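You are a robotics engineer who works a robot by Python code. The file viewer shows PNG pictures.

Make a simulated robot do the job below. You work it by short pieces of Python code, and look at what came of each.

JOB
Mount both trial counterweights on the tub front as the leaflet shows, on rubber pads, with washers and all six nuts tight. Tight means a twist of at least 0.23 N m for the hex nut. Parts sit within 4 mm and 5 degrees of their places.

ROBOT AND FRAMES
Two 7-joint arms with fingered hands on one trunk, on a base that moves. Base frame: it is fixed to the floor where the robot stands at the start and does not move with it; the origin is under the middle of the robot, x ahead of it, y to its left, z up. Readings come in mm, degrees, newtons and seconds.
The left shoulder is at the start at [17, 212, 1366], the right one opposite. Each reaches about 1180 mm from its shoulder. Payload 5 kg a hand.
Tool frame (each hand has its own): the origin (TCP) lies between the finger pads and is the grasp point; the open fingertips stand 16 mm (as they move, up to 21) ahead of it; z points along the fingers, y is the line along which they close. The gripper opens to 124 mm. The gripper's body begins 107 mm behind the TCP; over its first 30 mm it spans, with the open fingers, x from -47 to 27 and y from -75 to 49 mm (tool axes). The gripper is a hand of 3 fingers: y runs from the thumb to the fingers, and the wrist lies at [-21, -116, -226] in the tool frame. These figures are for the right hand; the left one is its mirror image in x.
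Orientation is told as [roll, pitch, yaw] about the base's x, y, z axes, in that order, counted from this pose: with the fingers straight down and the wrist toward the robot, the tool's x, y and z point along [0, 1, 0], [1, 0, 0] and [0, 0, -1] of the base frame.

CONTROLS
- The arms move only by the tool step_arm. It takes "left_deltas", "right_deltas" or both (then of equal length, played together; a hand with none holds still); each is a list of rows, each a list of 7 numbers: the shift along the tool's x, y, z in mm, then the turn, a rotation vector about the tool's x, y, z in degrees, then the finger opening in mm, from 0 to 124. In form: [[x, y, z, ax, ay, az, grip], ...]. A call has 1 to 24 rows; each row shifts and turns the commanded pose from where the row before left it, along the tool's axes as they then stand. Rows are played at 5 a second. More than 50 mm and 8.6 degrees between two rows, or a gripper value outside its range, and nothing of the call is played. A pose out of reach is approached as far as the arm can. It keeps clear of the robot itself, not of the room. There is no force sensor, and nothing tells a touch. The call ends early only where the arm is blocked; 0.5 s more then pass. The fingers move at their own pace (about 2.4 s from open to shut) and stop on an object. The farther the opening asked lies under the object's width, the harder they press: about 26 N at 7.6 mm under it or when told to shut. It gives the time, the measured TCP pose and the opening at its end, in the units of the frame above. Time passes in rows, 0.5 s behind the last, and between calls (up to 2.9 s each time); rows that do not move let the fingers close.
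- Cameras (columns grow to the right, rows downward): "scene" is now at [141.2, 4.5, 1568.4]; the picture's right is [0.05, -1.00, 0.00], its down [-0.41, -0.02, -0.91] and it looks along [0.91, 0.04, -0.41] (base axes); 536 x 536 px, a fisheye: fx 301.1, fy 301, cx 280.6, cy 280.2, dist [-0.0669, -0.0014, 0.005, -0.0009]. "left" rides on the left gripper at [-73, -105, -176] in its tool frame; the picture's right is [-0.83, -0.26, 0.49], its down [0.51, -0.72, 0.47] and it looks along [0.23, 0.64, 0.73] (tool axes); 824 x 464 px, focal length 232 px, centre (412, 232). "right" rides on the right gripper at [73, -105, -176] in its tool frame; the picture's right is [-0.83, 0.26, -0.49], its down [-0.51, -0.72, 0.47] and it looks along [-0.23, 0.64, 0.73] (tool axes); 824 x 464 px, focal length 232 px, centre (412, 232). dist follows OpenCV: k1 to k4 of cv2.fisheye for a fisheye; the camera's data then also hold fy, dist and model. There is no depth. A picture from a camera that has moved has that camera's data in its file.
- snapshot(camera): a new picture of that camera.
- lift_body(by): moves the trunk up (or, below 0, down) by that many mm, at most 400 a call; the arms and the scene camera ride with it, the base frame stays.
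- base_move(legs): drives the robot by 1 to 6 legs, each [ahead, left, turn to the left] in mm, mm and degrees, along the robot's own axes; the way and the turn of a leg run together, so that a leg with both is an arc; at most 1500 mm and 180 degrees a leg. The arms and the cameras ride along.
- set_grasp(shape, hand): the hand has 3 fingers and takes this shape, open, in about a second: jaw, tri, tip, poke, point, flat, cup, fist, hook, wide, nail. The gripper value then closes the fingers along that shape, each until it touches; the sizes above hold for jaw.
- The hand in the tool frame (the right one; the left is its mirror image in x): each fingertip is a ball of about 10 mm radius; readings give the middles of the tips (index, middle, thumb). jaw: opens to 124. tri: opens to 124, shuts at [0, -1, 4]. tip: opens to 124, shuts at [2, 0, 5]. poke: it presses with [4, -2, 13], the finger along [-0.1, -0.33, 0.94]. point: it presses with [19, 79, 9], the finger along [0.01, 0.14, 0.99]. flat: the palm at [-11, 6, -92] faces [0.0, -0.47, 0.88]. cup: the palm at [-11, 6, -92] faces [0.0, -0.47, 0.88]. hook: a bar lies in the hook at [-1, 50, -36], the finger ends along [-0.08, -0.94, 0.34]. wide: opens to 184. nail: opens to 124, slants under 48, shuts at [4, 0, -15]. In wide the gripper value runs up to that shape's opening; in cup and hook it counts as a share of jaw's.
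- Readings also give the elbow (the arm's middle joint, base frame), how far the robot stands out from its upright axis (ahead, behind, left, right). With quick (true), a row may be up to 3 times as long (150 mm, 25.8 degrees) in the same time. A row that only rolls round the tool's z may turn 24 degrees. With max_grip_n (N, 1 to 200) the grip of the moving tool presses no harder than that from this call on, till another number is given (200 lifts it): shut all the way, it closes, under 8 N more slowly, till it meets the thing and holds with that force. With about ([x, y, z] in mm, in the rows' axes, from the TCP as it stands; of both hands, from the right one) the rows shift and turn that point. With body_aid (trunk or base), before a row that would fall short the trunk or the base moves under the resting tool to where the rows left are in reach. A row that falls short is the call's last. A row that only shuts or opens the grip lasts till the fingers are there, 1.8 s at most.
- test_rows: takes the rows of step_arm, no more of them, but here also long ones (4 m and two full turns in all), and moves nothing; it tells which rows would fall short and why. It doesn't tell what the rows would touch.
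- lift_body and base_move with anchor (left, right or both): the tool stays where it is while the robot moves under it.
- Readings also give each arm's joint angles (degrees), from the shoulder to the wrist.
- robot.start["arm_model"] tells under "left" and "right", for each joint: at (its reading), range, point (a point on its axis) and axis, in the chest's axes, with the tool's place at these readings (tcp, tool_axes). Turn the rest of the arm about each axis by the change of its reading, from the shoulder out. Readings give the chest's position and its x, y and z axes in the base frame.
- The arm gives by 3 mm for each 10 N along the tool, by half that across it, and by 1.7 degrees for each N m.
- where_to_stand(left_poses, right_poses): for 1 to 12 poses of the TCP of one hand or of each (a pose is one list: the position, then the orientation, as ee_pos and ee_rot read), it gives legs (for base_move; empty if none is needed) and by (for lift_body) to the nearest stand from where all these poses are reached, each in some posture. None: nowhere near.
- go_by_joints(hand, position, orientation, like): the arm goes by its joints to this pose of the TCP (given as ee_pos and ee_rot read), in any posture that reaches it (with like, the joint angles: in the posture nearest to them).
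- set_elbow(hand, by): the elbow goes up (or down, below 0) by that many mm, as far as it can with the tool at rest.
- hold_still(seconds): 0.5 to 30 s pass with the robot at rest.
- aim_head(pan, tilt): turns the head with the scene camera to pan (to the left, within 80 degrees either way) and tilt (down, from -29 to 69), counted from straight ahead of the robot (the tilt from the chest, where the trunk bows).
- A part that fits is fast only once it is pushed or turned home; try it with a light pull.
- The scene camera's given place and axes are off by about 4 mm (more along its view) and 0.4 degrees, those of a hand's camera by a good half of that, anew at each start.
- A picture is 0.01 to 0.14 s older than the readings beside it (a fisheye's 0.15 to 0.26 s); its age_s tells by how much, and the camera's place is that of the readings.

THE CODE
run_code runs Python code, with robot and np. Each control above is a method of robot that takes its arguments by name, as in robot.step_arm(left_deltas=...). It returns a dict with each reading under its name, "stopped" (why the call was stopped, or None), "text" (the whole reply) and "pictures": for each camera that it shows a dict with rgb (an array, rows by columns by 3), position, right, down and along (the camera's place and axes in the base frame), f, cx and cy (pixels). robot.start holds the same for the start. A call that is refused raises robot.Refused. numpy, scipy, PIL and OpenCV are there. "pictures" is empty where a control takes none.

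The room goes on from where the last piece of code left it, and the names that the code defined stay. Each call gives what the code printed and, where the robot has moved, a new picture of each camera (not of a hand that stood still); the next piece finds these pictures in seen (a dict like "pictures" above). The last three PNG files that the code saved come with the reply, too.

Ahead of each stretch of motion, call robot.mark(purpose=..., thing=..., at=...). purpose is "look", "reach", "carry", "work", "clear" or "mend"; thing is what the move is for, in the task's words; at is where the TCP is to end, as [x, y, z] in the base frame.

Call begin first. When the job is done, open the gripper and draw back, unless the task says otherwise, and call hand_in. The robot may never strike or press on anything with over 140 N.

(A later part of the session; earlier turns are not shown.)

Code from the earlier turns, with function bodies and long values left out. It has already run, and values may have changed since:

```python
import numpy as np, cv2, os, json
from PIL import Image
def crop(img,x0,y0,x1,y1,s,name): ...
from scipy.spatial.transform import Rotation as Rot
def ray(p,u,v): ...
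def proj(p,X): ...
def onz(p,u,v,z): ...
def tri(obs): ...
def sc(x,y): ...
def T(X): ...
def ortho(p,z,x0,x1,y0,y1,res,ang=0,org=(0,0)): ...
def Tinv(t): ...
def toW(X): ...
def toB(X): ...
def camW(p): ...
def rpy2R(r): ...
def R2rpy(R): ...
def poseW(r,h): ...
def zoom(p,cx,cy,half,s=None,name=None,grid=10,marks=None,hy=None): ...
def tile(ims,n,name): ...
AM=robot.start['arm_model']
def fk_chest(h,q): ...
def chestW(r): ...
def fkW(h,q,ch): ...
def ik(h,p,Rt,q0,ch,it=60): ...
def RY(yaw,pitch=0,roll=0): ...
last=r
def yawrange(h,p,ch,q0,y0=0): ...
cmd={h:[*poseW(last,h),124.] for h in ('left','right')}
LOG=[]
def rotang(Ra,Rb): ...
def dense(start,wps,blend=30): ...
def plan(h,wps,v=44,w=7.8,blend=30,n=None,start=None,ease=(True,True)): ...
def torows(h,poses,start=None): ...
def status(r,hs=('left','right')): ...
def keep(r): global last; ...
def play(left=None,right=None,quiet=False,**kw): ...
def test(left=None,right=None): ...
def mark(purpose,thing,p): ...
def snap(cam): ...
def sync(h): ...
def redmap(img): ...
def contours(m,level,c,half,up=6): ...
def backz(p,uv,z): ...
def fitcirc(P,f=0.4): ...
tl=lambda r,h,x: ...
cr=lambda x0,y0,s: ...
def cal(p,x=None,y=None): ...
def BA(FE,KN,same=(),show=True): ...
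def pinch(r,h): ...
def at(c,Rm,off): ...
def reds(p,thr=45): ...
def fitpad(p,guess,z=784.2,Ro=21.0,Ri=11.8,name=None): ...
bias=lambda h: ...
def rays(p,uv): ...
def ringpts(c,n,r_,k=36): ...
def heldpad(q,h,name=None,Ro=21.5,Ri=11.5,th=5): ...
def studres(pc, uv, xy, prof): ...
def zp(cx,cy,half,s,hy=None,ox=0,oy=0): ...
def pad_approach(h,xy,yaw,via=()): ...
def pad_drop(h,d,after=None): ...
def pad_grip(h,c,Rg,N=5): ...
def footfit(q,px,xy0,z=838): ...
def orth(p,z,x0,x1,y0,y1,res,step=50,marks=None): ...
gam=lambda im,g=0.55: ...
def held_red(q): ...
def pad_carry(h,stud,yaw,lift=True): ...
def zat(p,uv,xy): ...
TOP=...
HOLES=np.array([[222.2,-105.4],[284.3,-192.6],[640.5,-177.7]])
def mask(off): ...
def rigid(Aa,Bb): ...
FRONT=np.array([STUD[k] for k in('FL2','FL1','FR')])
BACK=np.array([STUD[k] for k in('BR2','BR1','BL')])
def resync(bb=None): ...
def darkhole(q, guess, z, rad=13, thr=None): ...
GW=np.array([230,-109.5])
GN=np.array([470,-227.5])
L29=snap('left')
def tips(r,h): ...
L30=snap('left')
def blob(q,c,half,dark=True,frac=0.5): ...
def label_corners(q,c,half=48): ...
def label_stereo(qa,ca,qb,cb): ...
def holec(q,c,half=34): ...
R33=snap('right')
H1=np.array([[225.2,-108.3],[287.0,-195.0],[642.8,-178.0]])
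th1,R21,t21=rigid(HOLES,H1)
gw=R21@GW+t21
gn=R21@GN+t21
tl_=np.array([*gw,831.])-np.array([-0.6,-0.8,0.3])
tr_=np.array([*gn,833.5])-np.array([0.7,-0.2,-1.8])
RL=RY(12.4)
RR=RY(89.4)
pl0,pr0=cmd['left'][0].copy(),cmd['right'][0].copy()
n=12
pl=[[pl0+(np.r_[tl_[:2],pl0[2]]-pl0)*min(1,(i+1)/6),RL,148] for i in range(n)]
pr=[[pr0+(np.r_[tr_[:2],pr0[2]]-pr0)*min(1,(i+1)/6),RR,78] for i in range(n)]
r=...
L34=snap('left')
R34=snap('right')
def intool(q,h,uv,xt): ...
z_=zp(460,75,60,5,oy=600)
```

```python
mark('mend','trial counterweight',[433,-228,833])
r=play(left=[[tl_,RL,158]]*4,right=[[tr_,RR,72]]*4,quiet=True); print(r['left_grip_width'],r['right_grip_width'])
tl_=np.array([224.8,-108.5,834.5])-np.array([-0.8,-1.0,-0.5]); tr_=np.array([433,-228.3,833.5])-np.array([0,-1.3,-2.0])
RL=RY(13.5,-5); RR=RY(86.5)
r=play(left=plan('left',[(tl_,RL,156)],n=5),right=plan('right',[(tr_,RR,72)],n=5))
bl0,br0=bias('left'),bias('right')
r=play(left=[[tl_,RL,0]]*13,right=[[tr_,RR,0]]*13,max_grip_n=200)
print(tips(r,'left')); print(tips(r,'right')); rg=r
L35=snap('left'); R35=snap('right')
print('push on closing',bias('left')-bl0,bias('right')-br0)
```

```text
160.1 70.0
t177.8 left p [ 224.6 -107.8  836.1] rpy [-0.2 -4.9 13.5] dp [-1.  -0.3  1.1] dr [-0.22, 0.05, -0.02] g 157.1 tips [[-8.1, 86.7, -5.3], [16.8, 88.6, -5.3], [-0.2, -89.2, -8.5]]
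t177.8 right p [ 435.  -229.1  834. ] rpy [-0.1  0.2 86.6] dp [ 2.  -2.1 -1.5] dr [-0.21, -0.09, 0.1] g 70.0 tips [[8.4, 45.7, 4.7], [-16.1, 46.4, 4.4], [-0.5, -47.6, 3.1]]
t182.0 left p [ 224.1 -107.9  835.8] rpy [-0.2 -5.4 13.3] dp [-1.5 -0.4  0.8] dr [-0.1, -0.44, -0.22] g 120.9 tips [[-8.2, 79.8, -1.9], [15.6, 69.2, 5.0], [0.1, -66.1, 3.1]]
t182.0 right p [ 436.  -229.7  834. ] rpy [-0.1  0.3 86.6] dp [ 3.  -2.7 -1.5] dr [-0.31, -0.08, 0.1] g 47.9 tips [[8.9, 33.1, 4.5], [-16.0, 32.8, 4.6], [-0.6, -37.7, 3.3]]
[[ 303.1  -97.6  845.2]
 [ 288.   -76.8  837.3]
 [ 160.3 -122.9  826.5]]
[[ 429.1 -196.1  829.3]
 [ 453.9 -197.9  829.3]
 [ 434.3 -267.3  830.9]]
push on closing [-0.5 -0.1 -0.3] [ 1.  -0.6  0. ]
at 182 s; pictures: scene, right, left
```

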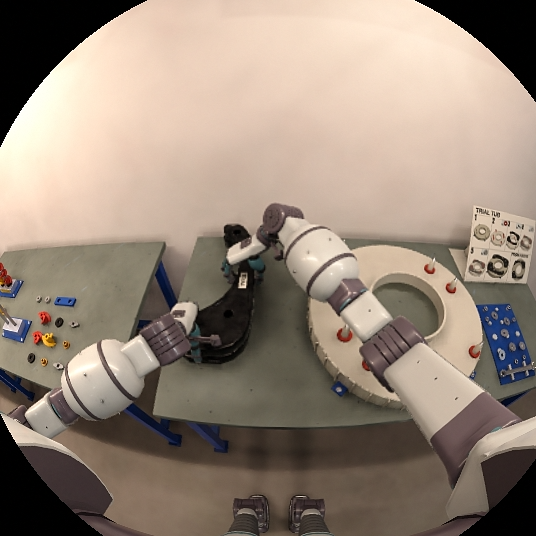

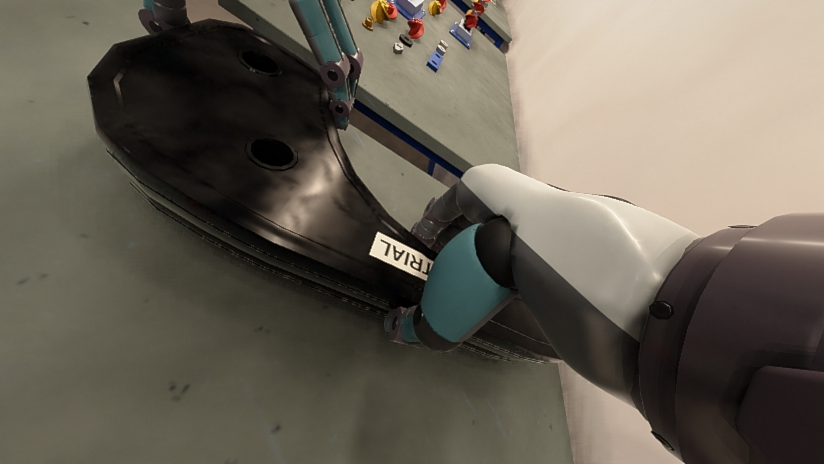

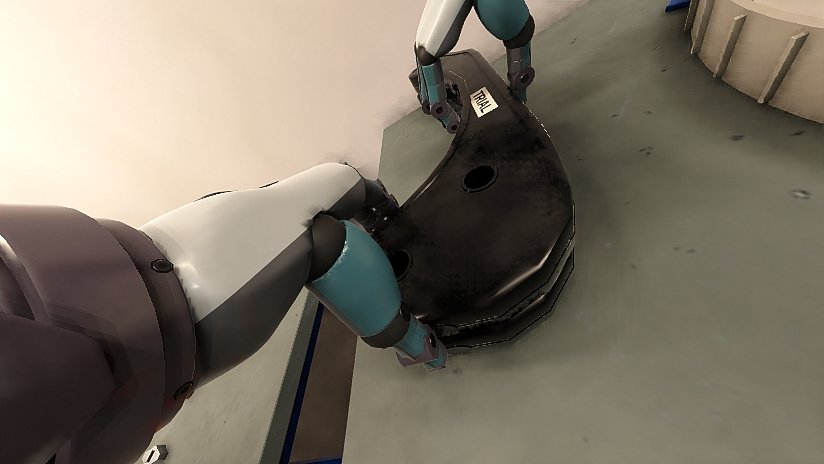

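```python
th,R2,t2=rigid(H1,FRONT)
mark('carry','trial counterweight',[*(R2@tl_[:2]+t2),859])
fs=(0.1,0.25,0.42,0.6,0.78,0.92,1,1)
r=play(left=[[tl_+[0,0,15*f],RL,0] for f in fs],right=[[tr_+[0,0,18*f],RR,0] for f in fs])
print(tips(r,'left')); print(tips(r,'right'))
L36=snap('left'); R36=snap('right')
def wcheck(L,R,cl=(479,179),c2=(272,153),c1=(259,63)):
    a2,b2,b1=holec(L,cl)[0],holec(R,c2)[0],holec(R,c1)[0]
    print('px',a2,b2,b1,'hole2',*tri([(cal(L),*a2),(cal(R),*b2)])); return a2,b2,b1
wcheck(L35,R35); wcheck(L36,R36)
tile([gam(p['rgb']) for p in (L35,R35,L36,R36)],2,'a.png')
```

```text
t183.9 left p [ 225.5 -107.4  847.8] rpy [-0.1 -4.9 13.4] dp [-0.1  0.1 -2.2] dr [-0.12, 0.07, -0.11] g 120.8 tips [[-8.2, 77.1, -1.0], [16.6, 67.8, 5.5], [0.1, -66.1, 3.1]]
t183.9 right p [ 435.4 -228.4  841.9] rpy [ 0.   0.  86.5] dp [  2.4  -1.4 -11.6] dr [0.0, 0.0, 0.0] g 45.5 tips [[8.9, 33.1, 4.5], [-16.0, 32.8, 4.6], [0.1, -38.3, 3.9]]
[[ 302.   -97.6  855.4]
 [ 287.8  -75.5  848.1]
 [ 161.6 -122.5  839.1]]
[[ 428.5 -194.8  837.4]
 [ 453.4 -196.6  837.3]
 [ 432.9 -266.6  838. ]]
px [478.8 176.7] [271.5 151.8] [259.6  61.5] hole2 [ 285.8 -195.7  859.8] [array([-0.5, -0.1]), array([-0.5,  0.3])]
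px [480.6 178.7] [272.1 152.1] [260.7  60.6] hole2 [ 288.9 -195.8  868.6] [array([-0.3, -0.1]), array([-0.4,  0.2])]
at 184 s; pictures: scene, right, left, a.png
```

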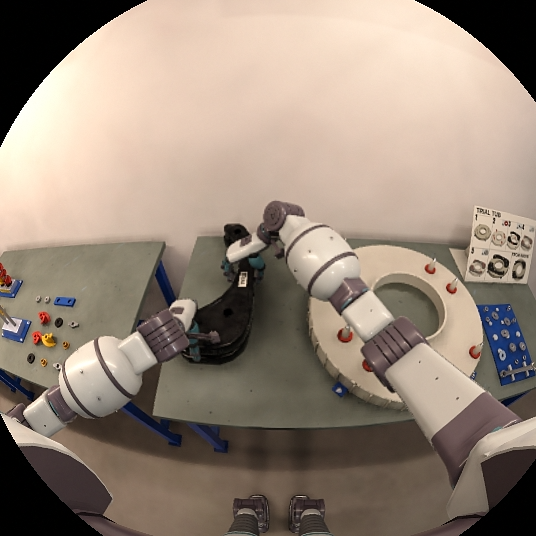

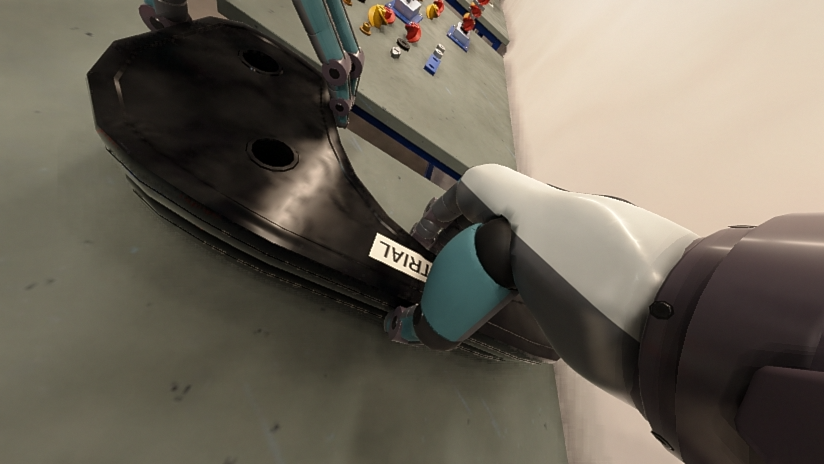

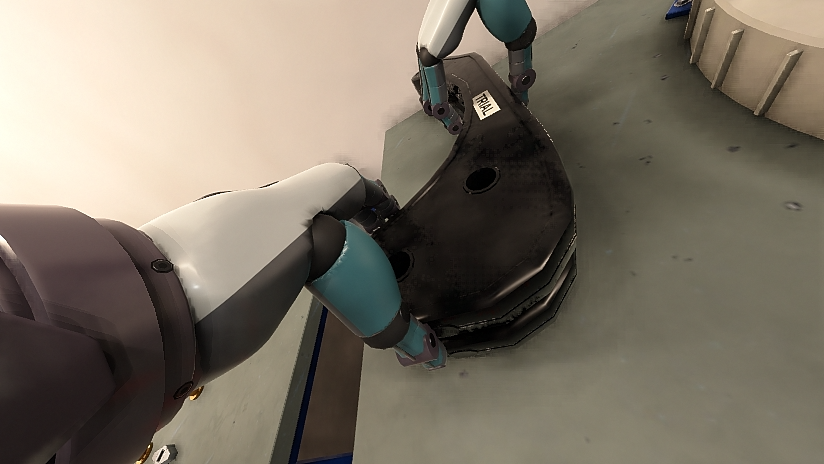

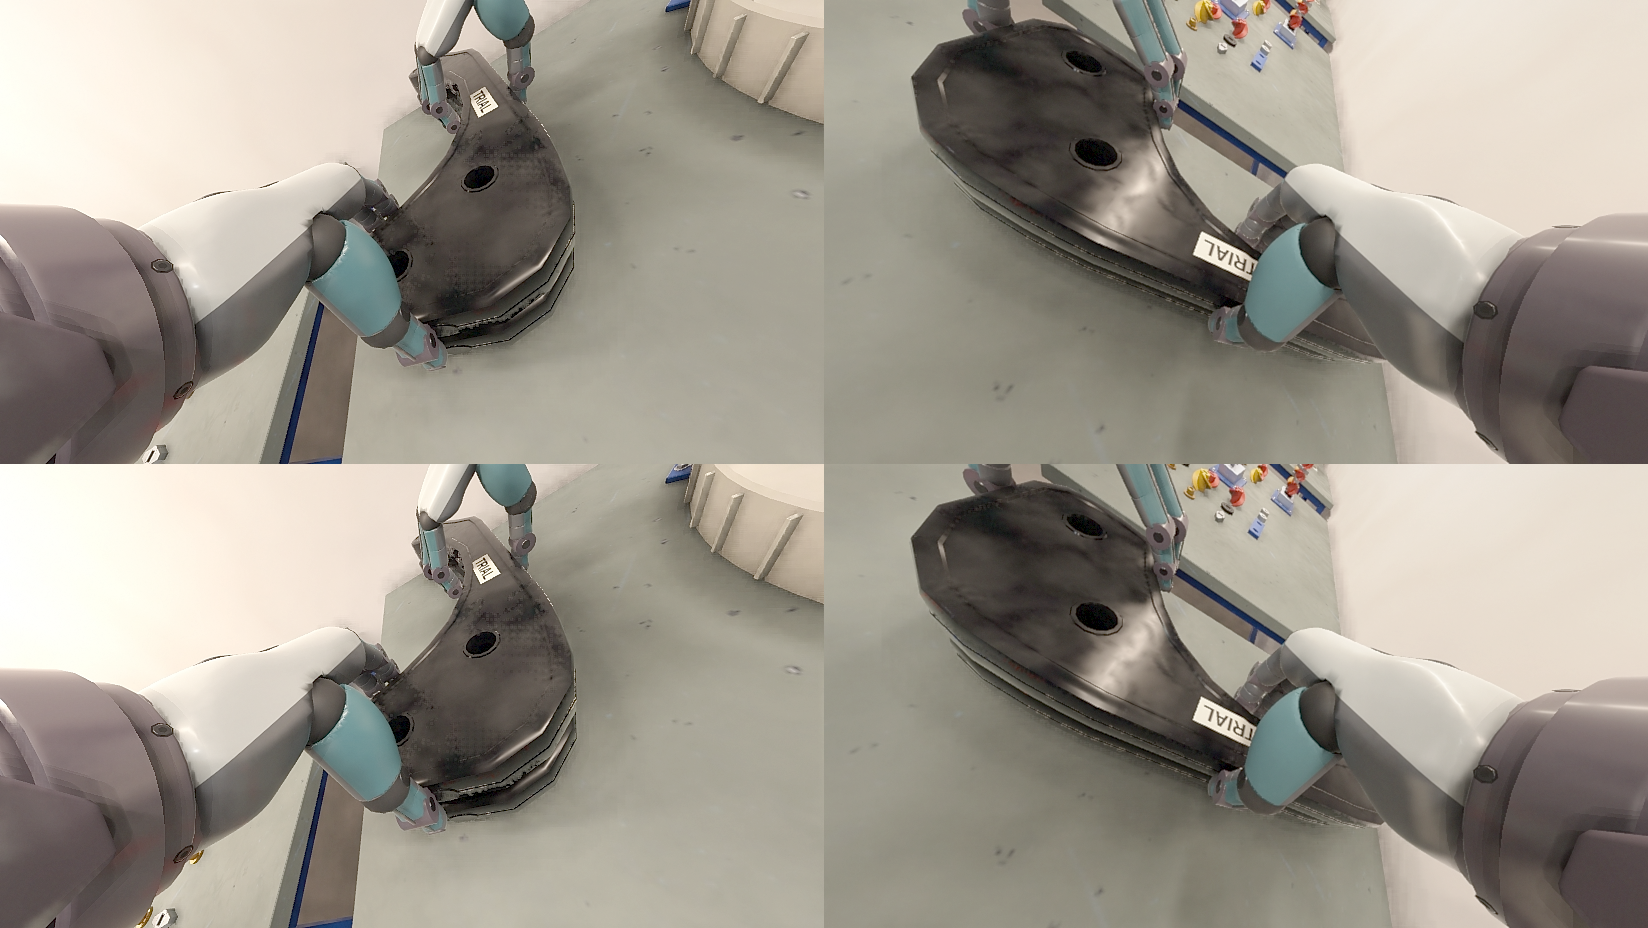

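```python
r=robot.hold_still(seconds=2); keep(r); status(r)
L37=snap('left'); R37=snap('right'); wcheck(L37,R37)
def Rz(d): return Rot.from_euler('z',d,degrees=True).as_matrix()
def both_path(ref,wps,v=20,w=3.2,blend=60,n=None):
    # move the held thing rigidly: ref is a point of it now; wps are (place of that point, turn in degrees or a matrix)
    ref=np.array(ref,float)
    P=plan(None,[(p,Rz(a) if np.isscalar(a) else a,0) for p,a in wps],v=v,w=w,blend=blend,start=[ref,np.eye(3),0],n=n)
    return {h:[[p+Rm@(cmd[h][0]-ref),Rm@cmd[h][1],cmd[h][2]] for p,Rm,_ in P] for h in ('left','right')},P
Hn=H1+[2.5,-0.5]
th,R2,t2=rigid(Hn,FRONT); com=np.array([370,-187.,829]); cf=R2@com[:2]+t2; print(th,cf)
pp,P=both_path(com,[(com+[0,0,92],0),([300,-420,921],-40),([*cf,921],th)],v=24,w=3.6,blend=70)
print(len(P))
for i in range(0,len(P),3): print(P[i][0],pp['left'][i][0],pp['right'][i][0])
t=test(**pp)
```

```text
t185.9 left p [ 225.3 -106.3  845.6] rpy [-0.1 -5.2 13.4] dp [-0.3  1.2 -4.4] dr [-0.05, -0.22, -0.11] g 120.8 tips [[-7.9, 77.8, -1.7], [15.9, 68.2, 5.2], [0.1, -66.1, 3.1]]
t185.9 right p [ 435.1 -229.4  840.5] rpy [ 0.1  0.  86.5] dp [  2.1  -2.4 -13. ] dr [0.01, 0.1, 0.0] g 45.5 tips [[8.9, 33.1, 4.5], [-16.0, 32.8, 4.6], [0.1, -38.3, 3.9]]
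px [480.4 178.6] [271.9 152.8] [260.3  62. ] hole2 [ 288.8 -195.8  867.2] [array([-1.7, -0.5]), array([-1.8,  1.2])]
-91.73821437537472 [ 154.2 -654.9]
30
[ 370.  -187.   839.8] [ 225.6 -107.5  860.8] [ 433.  -227.   864.3]
[ 366.7 -198.1  904.8] [ 225.  -113.9  925.8] [ 428.3 -240.2  929.3]
[ 348.2 -259.6  921. ] [ 224.3 -150.8  942. ] [ 401.1 -312.2  945.5]
[ 329.4 -322.3  921. ] [ 228.  -192.3  942. ] [ 371.5 -383.9  945.5]
[ 309.7 -384.   921. ] [ 234.5 -237.4  942. ] [ 339.6 -452.4  945.5]
[ 285.3 -440.   921. ] [ 238.7 -281.9  942. ] [ 301.9 -512.7  945.5]
[ 256.3 -490.4  921. ] [ 240.1 -326.4  942. ] [ 259.  -565.   945.5]
[ 226.  -539.3  921. ] [ 240.7 -375.1  942. ] [ 214.7 -613.   945.5]
[ 195.7 -588.1  921. ] [ 240.7 -429.6  942. ] [ 170.8 -658.5  945.5]
[ 165.4 -637.   921. ] [ 239.2 -489.6  942. ] [ 127.8 -701.5  945.5]
30 rows: every row is in reach
left fingertips at the last pose, as now bent (base frame): [[1123.0, -391.0, 950.0], [1130.0, -366.0, 942.0], [1014.0, -298.0, 933.0]]
right fingertips at the last pose, as now bent (base frame): [[1127.0, -546.0, 939.0], [1141.0, -566.0, 939.0], [1074.0, -595.0, 940.0]]
at 186 s; pictures: scene
```

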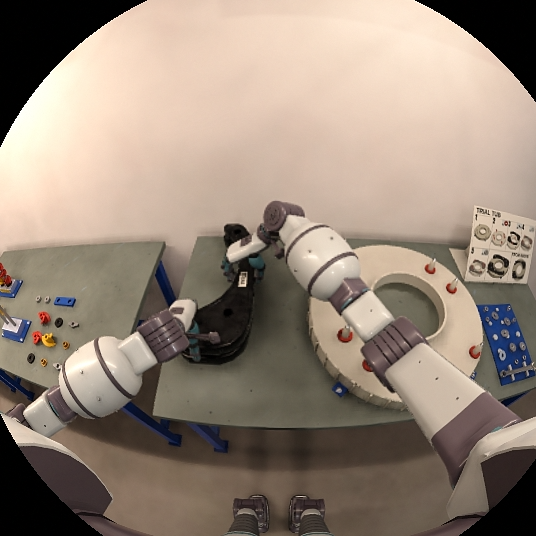

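```python
com=np.array([370,-187.,827])
pp,P=both_path(com,[(com+[0,0,98],0)],v=16)
r=play(**pp)
L38=snap('left'); R38=snap('right'); a2,b2,b1=wcheck(L38,R38)
assert np.linalg.norm(b2-[272,152.5])<4 and np.linalg.norm(a2-[480.4,178.6])<5
com=com+[0,0,98]
pp,P=both_path(com,[([300,-420,925],-42),([*cf,923],th)],n=24,blend=150)
print(max(np.linalg.norm(np.diff([x[0] for x in pp[h]],axis=0),axis=1).max() for h in pp))
r=play(**pp)
L39=snap('left'); R39=snap('right'); S39=snap('scene')
wcheck(L39,R39)
```

```text
t188.6 left p [ 226.  -108.5  947.2] rpy [-0.  -4.7 13.6] dp [ 0.4 -1.  -0.8] dr [-0.07, 0.29, 0.1] g 55.6 tips [[-8.0, 42.3, 4.7], [14.4, 25.7, 4.8], [0.9, -42.2, 3.6]]
t188.6 right p [ 434.2 -228.1  949.1] rpy [ 0.  -0.1 86.6] dp [ 1.2 -1.1 -2.4] dr [0.1, -0.01, 0.1] g 0.0 tips [[10.7, 5.5, 5.3], [-15.8, 3.7, 3.1], [0.3, -3.3, 1.7]]
Traceback (most recent call last):
  File "code57", line 5, in <module>
    L38=snap('left'); R38=snap('right'); a2,b2,b1=wcheck(L38,R38)
                                                  ~~~~~~^^^^^^^^^
  File "code55", line 9, in wcheck
    a2,b2,b1=holec(L,cl)[0],holec(R,c2)[0],holec(R,c1)[0]
                                           ~~~~~^^^^^^
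  File "code48", line 27, in holec
    k=blob(q,c,half); e=cv2.fitEllipse(k.astype(np.float32)); return np.array(e[0]),e[1]
                                       ^^^^^^^^
AttributeError: 'NoneType' object has no attribute 'astype'
at 190 s; pictures: scene, right, left
```

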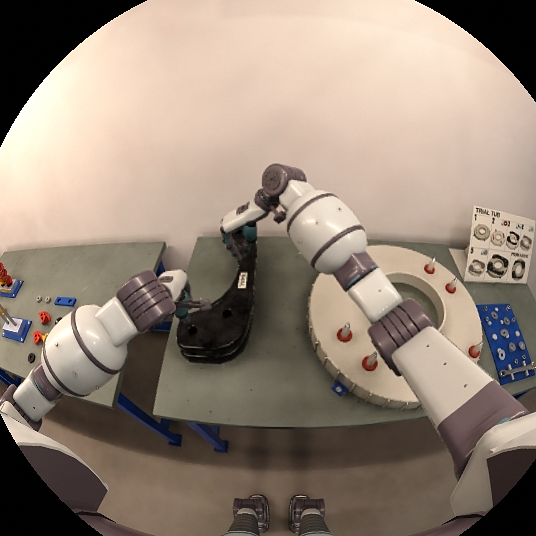

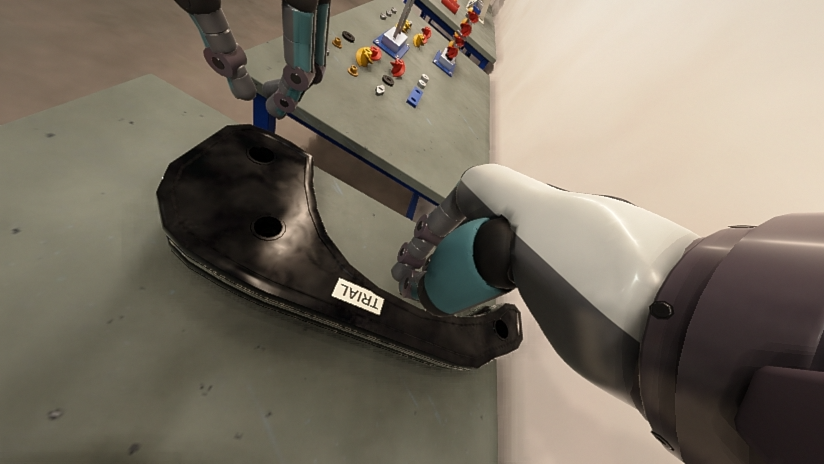

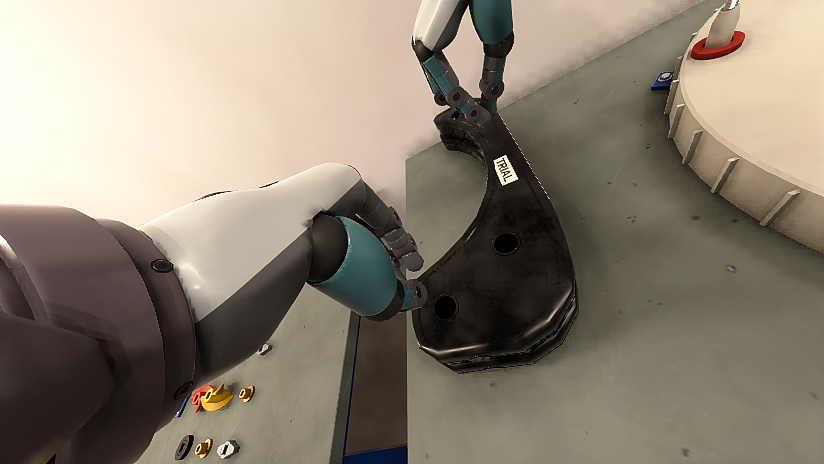

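```python
L38=snap('left'); R38=snap('right'); S38=snap('scene')
Image.fromarray(np.hstack([gam(orth(p,859,150,700,-300,-40,0.6,step=25,marks=np.vstack([TOP@R21.T+t21,H1]))) for p in (L38,R38,S38)])).save('a.png')
for n_,q in (('L',L38),('R',R38),('S',S38)): print(n_,[darkhole(q,h_,859) for h_ in H1])
for l_ in LOG:
    if 123<l_['t']<130 or l_['t']>153:
        c_=chestW(l_); s_=f"{l_['t']} chest {c_[0]} pitch {np.degrees(np.arcsin(-c_[1][2,0])):.2f} roll {np.degrees(np.arcsin(c_[1][2,1])):.2f} "
        for h in ('left','right'):
            f_=fkW(h,l_[h+'_joint angles'],c_); p_=poseW(l_,h); s_+=f" | {h} z {p_[0][2]:.1f} meas-fk {p_[0]-f_[0]} g {l_[h+'_grip_width']}"
        print(s_)
print(last['text'])
```

```text
L [(array([ 229.4, -103. ]), np.float64(0.8558795418738117)), (array([ 290.2, -190.8]), np.float64(0.9891916041906765)), (array([ 645.8, -179.8]), np.float64(0.5408025655149084))]
R [(array([ 226.4, -102.5]), np.float64(0.654196193503836)), (array([ 287.5, -191.2]), np.float64(1.2332111905737138)), (array([ 645. , -181.8]), np.float64(0.8539285714173641))]
S [(array([ 230.4, -103.3]), np.float64(0.47438394619334434)), (array([ 291., -192.]), np.float64(0.44511531359652673)), (array([ 646.8, -182.5]), np.float64(0.18724067969767846))]
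123.8 chest [-291.4 -754.7 1369.4] pitch 10.28 roll 0.01  | left z 839.8 meas-fk [-0.4 -2.3  0.2] g 104.9 | right z 990.5 meas-fk [ 0.8 -0.1  1.3] g 48.8
126.1 chest [-291.2 -755.4 1369.3] pitch 10.30 roll -0.01  | left z 839.3 meas-fk [-0.8 -1.3  0.3] g 73.6 | right z 990.3 meas-fk [0.6 0.9 1.3] g 48.8
127.5 chest [-289.7 -753.3 1371.4] pitch 10.40 roll -0.07  | left z 845.6 meas-fk [ 0.4 -0.4 -1.3] g 68.9 | right z 990.7 meas-fk [-0.4  0.2 -1.1] g 48.8
129.5 chest [-291.9 -754.6 1369.8] pitch 10.29 roll 0.00  | left z 846.4 meas-fk [ 1.3 -1.5  0.4] g 101.5 | right z 989.7 meas-fk [-0.1 -0.2  0.2] g 48.8
153.4 chest [-318.1 -348.  1369.1] pitch 10.40 roll -0.01  | left z 832.5 meas-fk [1.3 1.  0.4] g 147.3 | right z 832.2 meas-fk [1.2 0.6 0.8] g 80.0
154.5 chest [-318.7 -348.1 1369.1] pitch 10.37 roll 0.00  | left z 833.4 meas-fk [0.3 0.2 0.3] g 132.2 | right z 833.4 meas-fk [ 1.  -0.1  0.1] g 52.2
156.0 chest [-315.6 -346.7 1368.8] pitch 10.53 roll -0.03  | left z 848.5 meas-fk [ 0.9 -1.5  1. ] g 125.5 | right z 845.5 meas-fk [ 0.6 -0.3  0.8] g 40.1
158.4 chest [-317.9 -347.3 1370.9] pitch 10.29 roll 0.00  | left z 888.0 meas-fk [-0.8 -0.5 -1.5] g 41.2 | right z 889.2 meas-fk [-0.1 -0.8 -2.2] g 0.0
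167.3 chest [-318.3 -347.3 1371.1] pitch 10.22 roll 0.00  | left z 887.1 meas-fk [-0.1  0.2 -1.6] g 147.7 | right z 889.1 meas-fk [-1.  -1.6 -1.9] g 77.5
169.0 chest [-318.3 -347.4 1371.2] pitch 10.21 roll 0.01  | left z 829.6 meas-fk [ 0.2 -0.4 -1.9] g 145.9 | right z 833.1 meas-fk [-1.   0.8 -1.9] g 77.2
172.3 chest [-319.3 -347.2 1369.3] pitch 10.16 roll -0.01  | left z 832.6 meas-fk [-1.1 -0.1  1.3] g 118.5 | right z 833.1 meas-fk [-0.7  0.3  0.5] g 44.8
173.8 chest [-319.4 -347.3 1369.3] pitch 10.16 roll -0.01  | left z 832.7 meas-fk [-0.9 -0.7  1.9] g 117.7 | right z 833.1 meas-fk [-0.6  0.3  0.5] g 44.8
176.3 chest [-319.7 -348.  1370.2] pitch 10.22 roll 0.00  | left z 830.6 meas-fk [ 0.8 -1.1  0.1] g 160.1 | right z 832.9 meas-fk [ 0.6  1.  -1.3] g 70.0
177.8 chest [-318.1 -348.2 1369.9] pitch 10.40 roll -0.01  | left z 836.1 meas-fk [0.7 0.5 0.1] g 157.1 | right z 834.0 meas-fk [ 1.   0.7 -0.5] g 70.0
182.0 chest [-318.2 -348.2 1369.9] pitch 10.40 roll -0.01  | left z 835.8 meas-fk [ 0.6  0.6 -0.4] g 120.9 | right z 834.0 meas-fk [ 2.6 -1.  -0.2] g 47.9
183.9 chest [-312.9 -348.1 1368.7] pitch 10.57 roll -0.03  | left z 847.8 meas-fk [-0.8  1.1  1.4] g 120.8 | right z 841.9 meas-fk [-1.3  1.7  1.1] g 45.5
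185.9 chest [-312.9 -348.1 1368.6] pitch 10.58 roll -0.03  | left z 845.6 meas-fk [-0.8  2.3  0.3] g 120.8 | right z 840.5 meas-fk [-1.4  1.1  0.7] g 45.5
188.6 chest [-319.  -347.9 1370.1] pitch 10.28 roll 0.00  | left z 947.2 meas-fk [ 0.3 -0.1 -2.4] g 55.6 | right z 949.1 meas-fk [ 0.7  0.2 -1. ] g 0.0
t: 188.6
left_ee_pos: [791.3, -38.8, 947.2]
left_ee_rot: [0.0, -4.7, 54.6]
left_grip_width: 55.6
left_shape: wide
left_fingertips: [[-8.0, 42.3, 4.7], [14.4, 25.7, 4.8], [0.9, -42.2, 3.6]]
left_joint angles: [28.7, 50.4, -37.4, 131.9, 14.7, -87.7, 64.4]
left_elbow: [269.7, -55.8, 1070.9]
right_ee_pos: [1027.0, 7.5, 949.1]
right_ee_rot: [0.0, -0.1, 127.6]
right_grip_width: 0.0
right_shape: jaw
right_fingertips: [[10.7, 5.5, 5.3], [-15.8, 3.7, 3.1], [0.3, -3.3, 1.7]]
right_joint angles: [59.3, 5.4, -37.6, 69.4, 60.7, -83.0, -48.9]
right_elbow: [991.8, -482.7, 1073.2]
left joints allow a turn about the tool's z of: [260.0, -30.0]
right joints allow a turn about the tool's z of: [160.0, -70.0]
trunk travel left (down, up): [-549.0, 15.0]
robot x, y, heading: [539.9, -575.8, 41.9]
stands out: [821.0, 260.0, 658.0, 325.0]
chest position: [537.1, -577.1, 1370.1]
chest axes: [[0.7327, 0.6568, -0.1784], [-0.6675, 0.7446, 0.0], [0.1328, 0.119, 0.984]]
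head pan, tilt: [-0.1, 48.0]
at 190 s; pictures: a.png
```

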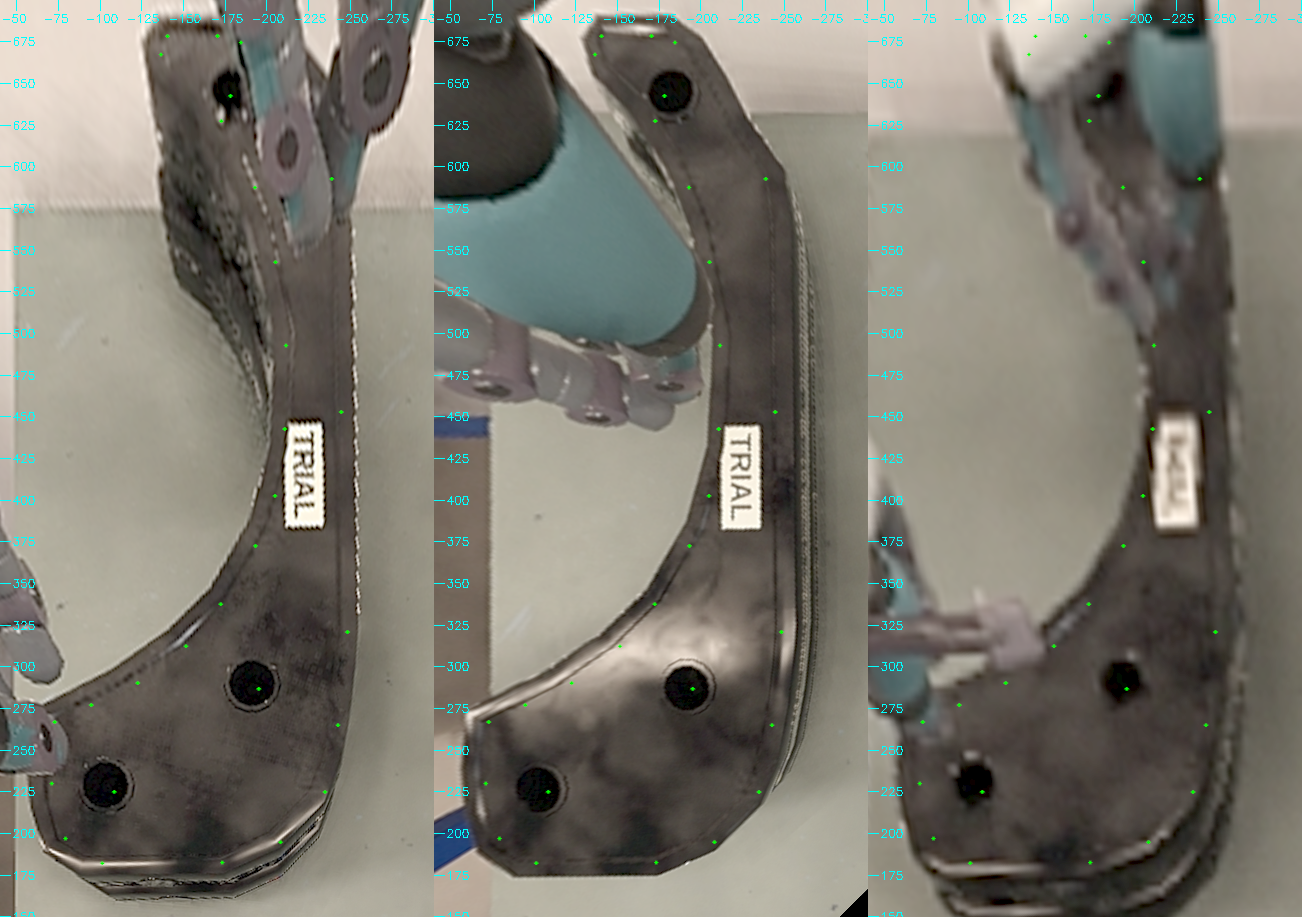

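```python
H2=np.array([[228.0,-102.8],[289.0,-191.0],[645.5,-181.0]])
d_,Rd,td=rigid(H1,H2); print(d_)
gl=np.r_[Rd@[224.6,-107.9]+td,835.0]; gr=np.r_[Rd@[435.5,-229.6]+td,833.0]; print(gl,gr)
RL=RY(13.5+d_,-5); RR=RY(86.5+d_)
mark('mend','trial counterweight',gr)
tl_=gl-np.array([-0.3,-0.6,0]); tr_=gr-np.array([1.5,-1.6,-1.9])
pl=plan('left',[(np.r_[tl_[:2],935],RL,158)],n=7); pr=plan('right',[(np.r_[tr_[:2],935],RR,74)],n=7)
for x in pl: x[2]=158
for x in pr: x[2]=74
pl+=[pl[-1]]*3; pr+=[pr[-1]]*3
r=play(left=pl,right=pr,quiet=True); print(r['left_grip_width'],r['right_grip_width'])
assert r['left_grip_width']>148 and r['right_grip_width']>66
r=play(left=plan('left',[(tl_,RL,156)],n=7),right=plan('right',[(tr_,RR,72)],n=7))
bl0,br0=bias('left'),bias('right')
r=play(left=[[tl_,RL,0]]*13,right=[[tr_,RR,0]]*13,max_grip_n=200)
print(tips(r,'left')); print(tips(r,'right')); print('push on closing',bias('left')-bl0,bias('right')-br0, chestW(r)[0])
L40=snap('left'); R40=snap('right'); wcheck(L40,R40)
fs=(0.1,0.25,0.42,0.6,0.78,0.92,1,1,1,1)
r=play(left=[[tl_+[0,0,11*f],RL,0] for f in fs],right=[[tr_+[0,0,18*f],RR,0] for f in fs])
print('sag',bias('left')-bl0,bias('right')-br0, chestW(r)[0])
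L41=snap('left'); R41=snap('right'); wcheck(L41,R41)
```

```text
-1.1199489598625811
[ 228.2 -102.6  835. ] [ 436.6 -228.4  833. ]
158.6 71.8
t195.3 left p [ 228.1 -102.7  835.4] rpy [-0.  -4.8 12.3] dp [-0.4 -0.7  0.4] dr [-0.04, 0.2, -0.08] g 156.1 tips [[-9.7, 88.4, -7.7], [15.7, 88.4, -6.5], [-0.4, -89.0, -7.4]]
t195.3 right p [ 434.8 -226.8  832.3] rpy [ 0.2 -0.2 85.5] dp [-0.4  0.  -2.6] dr [0.22, 0.18, 0.12] g 71.8 tips [[9.4, 46.2, 4.3], [-14.8, 46.5, 5.0], [0.6, -47.2, 3.1]]
t199.2 left p [ 228.2 -103.   834.9] rpy [-0.1 -5.3 12.4] dp [-0.2 -1.  -0.1] dr [-0.03, -0.31, 0.01] g 120.3 tips [[-7.5, 76.8, -1.2], [15.8, 67.2, 4.8], [-0.1, -68.8, 2.6]]
t199.2 right p [ 434.5 -226.6  831.8] rpy [ 0.1 -0.1 85.5] dp [-0.7  0.2 -3.1] dr [0.11, 0.09, 0.12] g 47.3 tips [[8.1, 30.7, 4.7], [-15.7, 31.3, 4.8], [-0.5, -38.3, 4.0]]
[[ 304.4  -93.9  843.2]
 [ 290.6  -73.1  836.3]
 [ 161.6 -117.7  826. ]]
[[ 428.8 -195.4  827.2]
 [ 452.6 -196.7  827. ]
 [ 432.  -264.9  827.7]]
push on closing [ 0.2 -0.3 -0.5] [-0.3  0.1 -0.5] [-319.4 -347.6 1370.2]
px [480.2 176.5] [269.9 150.5] [258.1  60.2] hole2 [ 288.  -193.1  860.4] [array([-0.6, -0.2]), array([-0.7,  0.4])]
t201.5 left p [ 229.3 -101.8  840.7] rpy [ 0.  -5.1 12.4] dp [ 0.8  0.2 -5.3] dr [0.02, -0.1, 0.02] g 120.7 tips [[-8.3, 75.3, 0.2], [16.6, 67.4, 5.9], [1.4, -69.3, 2.7]]
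t201.5 right p [ 438.6 -228.3  842.8] rpy [ 0.2 -0.3 85.4] dp [  3.4  -1.5 -10.1] dr [0.32, 0.18, 0.02] g 44.3 tips [[8.1, 30.7, 4.7], [-16.3, 31.8, 5.3], [-0.5, -39.3, 4.7]]
sag [ 1.2  0.9 -5.7] [ 3.8 -1.6 -7.5] [-315.  -347.4 1370.6]
px [483.3 178.8] [267.8 159.1] [256.5  66.2] hole2 [ 290.1 -193.1  860.2] [array([-0.1, -0. ]), array([-0.1,  0.1])]
at 202 s; pictures: scene, right, left
```

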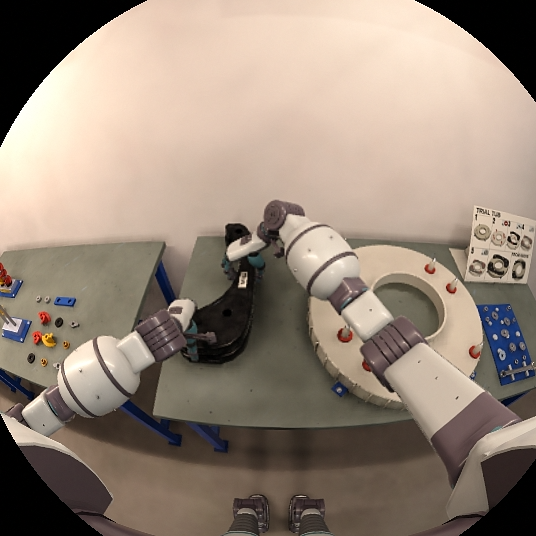

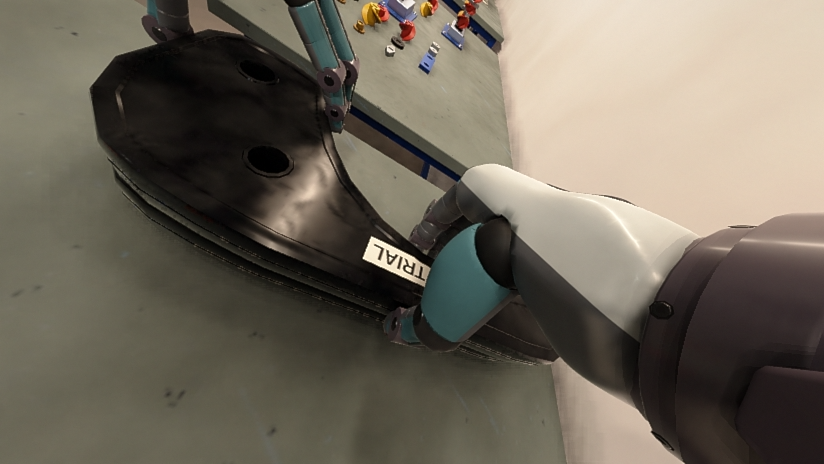

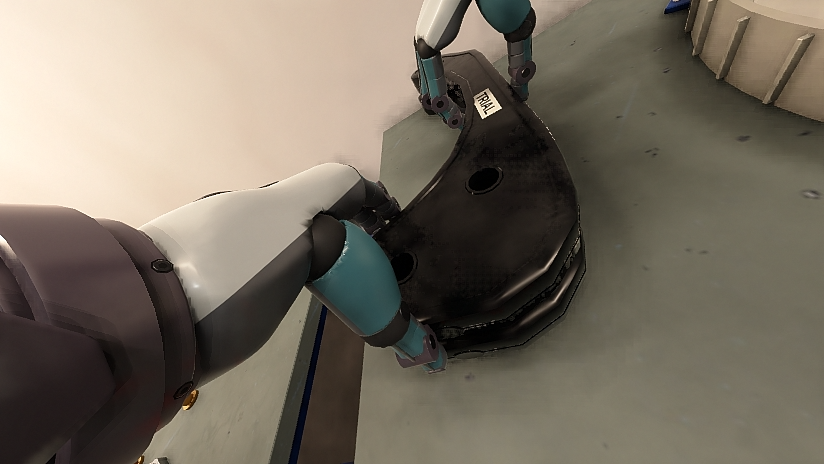

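```python
z_=zp(460,75,60,5,oy=600)
print('index PIP, DIP',np.round([intool(L34,'right',z_(*v),20)[1:] for v in [(130,950),(203,1040)]],1).tolist(),'thumb IP',intool(L34,'right',z_(520,790),12)[1:])
print([darkhole(L41,h_,859) for h_ in H2[:2]],[darkhole(R41,h_,859) for h_ in H2[:2]])
pl0,pr0=cmd['left'][0].copy(),cmd['right'][0].copy()
sh=np.array([-72,19,0.])
mark('work','trial counterweight',poseW(last,'right')[0]+sh)
pl=plan('left',[(pl0+[0,0,-2.5],RL,0),(pl0+[0,0,-2.5]+sh,RL,0)],n=13,blend=0)
pr=plan('right',[(pr0+[0,0,-3.5],RR,0),(pr0+[0,0,-3.5]+sh,RR,0)],n=13,blend=0)
r=play(left=pl,right=pr)
print(tips(r,'left')); print(tips(r,'right'))
L42=snap('left'); R42=snap('right'); S42=snap('scene')
H3=H2+[2,-1]+sh[:2]
print([darkhole(L42,h_,859) for h_ in H3],[darkhole(R42,h_,859) for h_ in H3])
Image.fromarray(np.hstack([gam(orth(p,859,70,700,-300,-20,0.65,step=25,marks=np.vstack([TOP,H3]))) for p in (L42,R42,S42)])).save('a.png')
```

```text
index PIP, DIP [[50.1, -41.2], [43.1, -11.6]] thumb IP [-44.1 -21.2]
[(array([ 231.5, -104.8]), np.float64(0.7019611949813931)), (array([ 292. , -192.8]), np.float64(1.0550589856805768))] [(array([ 229. , -101.5]), np.float64(0.5761634013019504)), (array([ 290.2, -191.2]), np.float64(0.9481447469796553))]
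t204.4 left p [156.6 -83.  841.6] rpy [-0.1 -5.2 12.4] dp [ 0.1  0.  -1.9] dr [-0.05, -0.22, 0.01] g 119.8 tips [[-8.3, 75.3, 0.2], [16.6, 67.4, 5.9], [0.7, -65.5, 2.7]]
t204.4 right p [ 366.8 -208.8  845.8] rpy [ 0.2 -0.3 85.5] dp [ 3.7 -1.  -3.6] dr [0.31, 0.18, 0.12] g 43.7 tips [[8.1, 30.7, 4.7], [-16.3, 31.8, 5.3], [-1.6, -38.8, 4.4]]
[[231.6 -75.  848.2]
 [219.1 -52.2 841.8]
 [ 93.  -96.2 833. ]]
[[ 361.1 -177.5  841.3]
 [ 385.5 -178.3  840.6]
 [ 365.4 -247.5  841.2]]
[(array([158.8, -86.3]), np.float64(0.6298353928922116)), (array([ 219.8, -173.8]), np.float64(1.013701349579011)), (array([ 583.2, -170.5]), np.float64(0.17167992334919138))] [(array([157.8, -83. ]), np.float64(0.54424128661126)), (array([ 220., -173.]), np.float64(0.8278315424182348)), (array([ 580.8, -160. ]), np.float64(0.015350855370980326))]
at 204 s; pictures: scene, right, left, a.png
```

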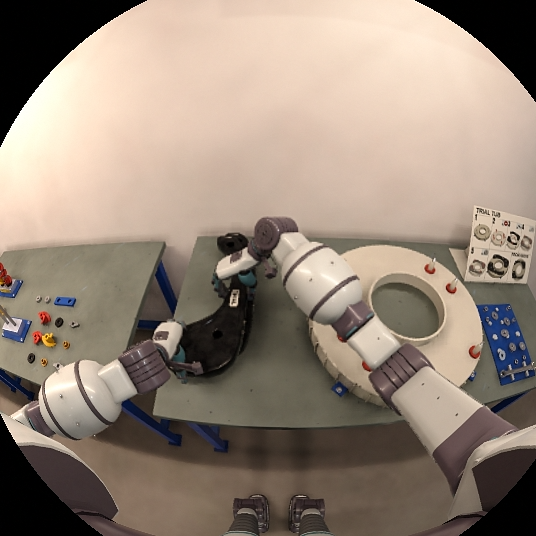

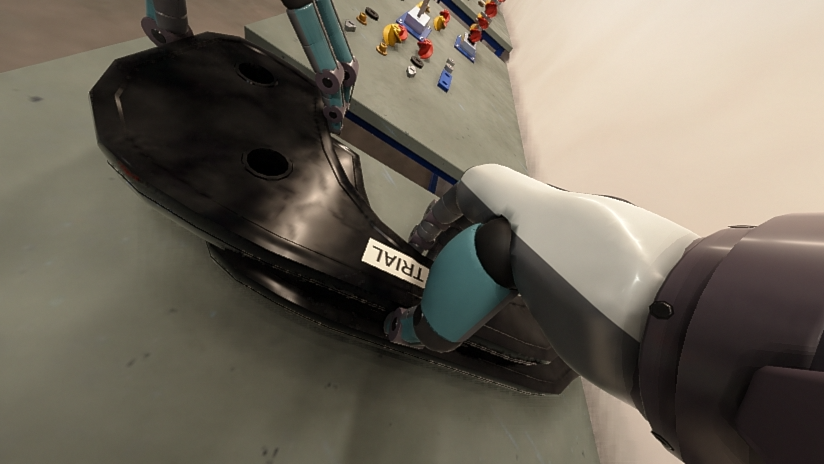

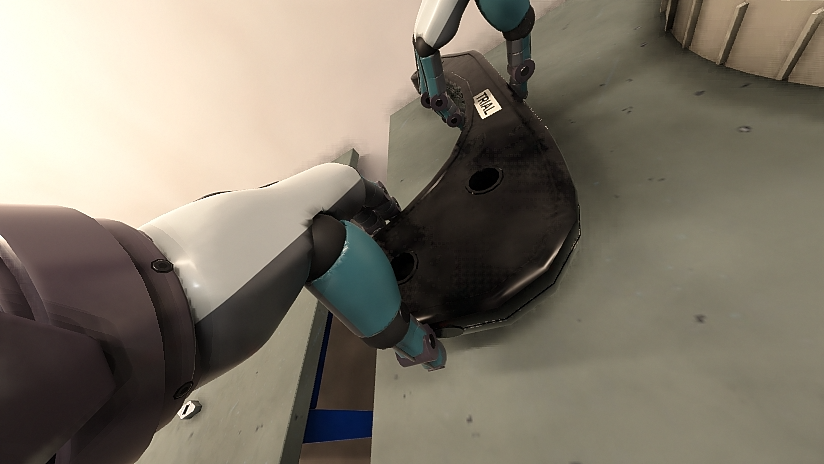

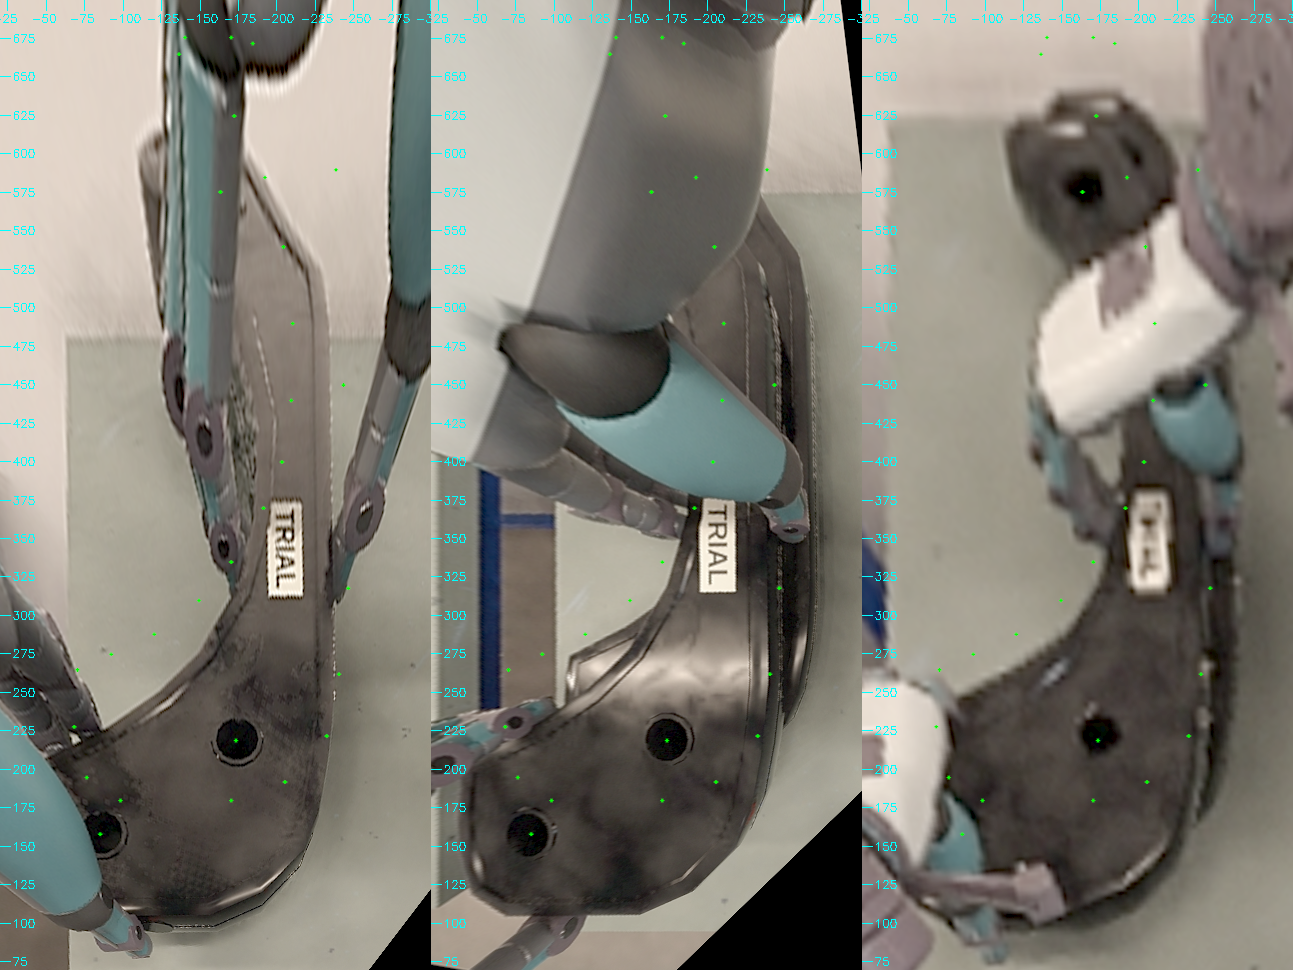

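```python
H3=np.array([[158.3,-84.6],[220.0,-173.4],[576.3,-162.8]])
a3,R23,t23=rigid(HOLES,H3); aF,R2F,t2F=rigid(HOLES,FRONT); aB,R2B,t2B=rigid(HOLES,BACK); print(a3,aF,aB)
ch=chestW(last); rng=np.random.default_rng(0)
def margin(h,q): lim=np.array(AM[h]['range']); return np.minimum(q-lim[:,0],lim[:,1]-q)
def ik2(h,p,Rt,q0,ch,it=80):
    # IK that also moves away from the joint limits
    q=np.array(q0,float); lim=np.array(AM[h]['range'])
    for k in range(it):
        pp,RR_,P,Ax=fkW(h,q,ch); e=np.r_[p-pp,300*Rot.from_matrix(Rt@RR_.T).as_rotvec()]
        J=np.vstack([np.cross(Ax,pp-P).T,300*Ax.T]); Jp=J.T@np.linalg.inv(J@J.T+100*np.eye(6))
        g=np.exp(-(q-lim[:,0])/15)-np.exp(-(lim[:,1]-q)/15); nn=np.linalg.svd(J)[2][-1]
        dq=np.degrees(Jp@e)+(nn*(nn@g)*6 if k<it-10 else 0); dq*=min(1,12/np.abs(dq).max()); q=np.clip(q+dq,lim[:,0]+1,lim[:,1]-1)
    return q,np.linalg.norm(e)
def sols(h,p,Rt,ch,n=14):
    lim=np.array(AM[h]['range']); out=[]
    for _ in range(n):
        q0=np.array(last[h+'_joint angles']); q0[4:]=rng.uniform(lim[4:,0],lim[4:,1])
        q,e=ik2(h,np.array(p,float),Rt,q0,ch)
        if e<1 and not any(np.abs(q-o)[4:].max()<40 for o in out): out.append(q)
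    return out
for tilt in (15,30):
  for nm,(aa,R2_,t2_),z in (('pick',(a3,R23,t23),805),('place',(aF,R2F,t2F),905)):
    g=R2_@[215,-165]+t2_
    for q in sols('left',[*g,z],RY(180+aa,tilt),ch): print(tilt,nm,g,q,margin('left',q).min().round(),'elbow',fkW('left',q,ch)[2][3])
```

```text
-0.746256649940376 -91.4147398606454 88.8131532011271
15 pick [ 150.8 -144.5] [  63.1   47.5  -83.2  108.9   78.5  -89.6 -120.6] 25.0 elbow [ -24.1  198.5 1158.1]
15 pick [ 150.8 -144.5] [  66.2   47.7  -87.3  108.9 -100.1   87.3   59.8] 28.0 elbow [ -15.   199.6 1172.4]
15 place [ 177.5 -505.7] [  96.1    1.5 -112.2   98.2  -95.3   90.5    6.3] 24.0 elbow [ 177.7 -148.1 1317.9]
30 pick [ 150.8 -144.5] [  60.3   51.4  -84.1  118.  -117.8   82.2   65.9] 26.0 elbow [ -53.   221.1 1159.2]
30 pick [ 150.8 -144.5] [  59.    51.4  -82.6  118.    61.9  -83.  -114.5] 26.0 elbow [ -56.6  220.7 1154.2]
30 place [ 177.5 -505.7] [  89.1   11.9 -104.4  105.3 -104.9   84.2    4.1] 31.0 elbow [ 164.   -62.8 1265.3]
30 place [ 177.5 -505.7] [  61.    11.7  -74.7  105.3   52.3 -110.9  171. ] 1.0 elbow [  73.2  -66.  1072.4]
at 204 s; pictures: none, as the robot has not moved
```

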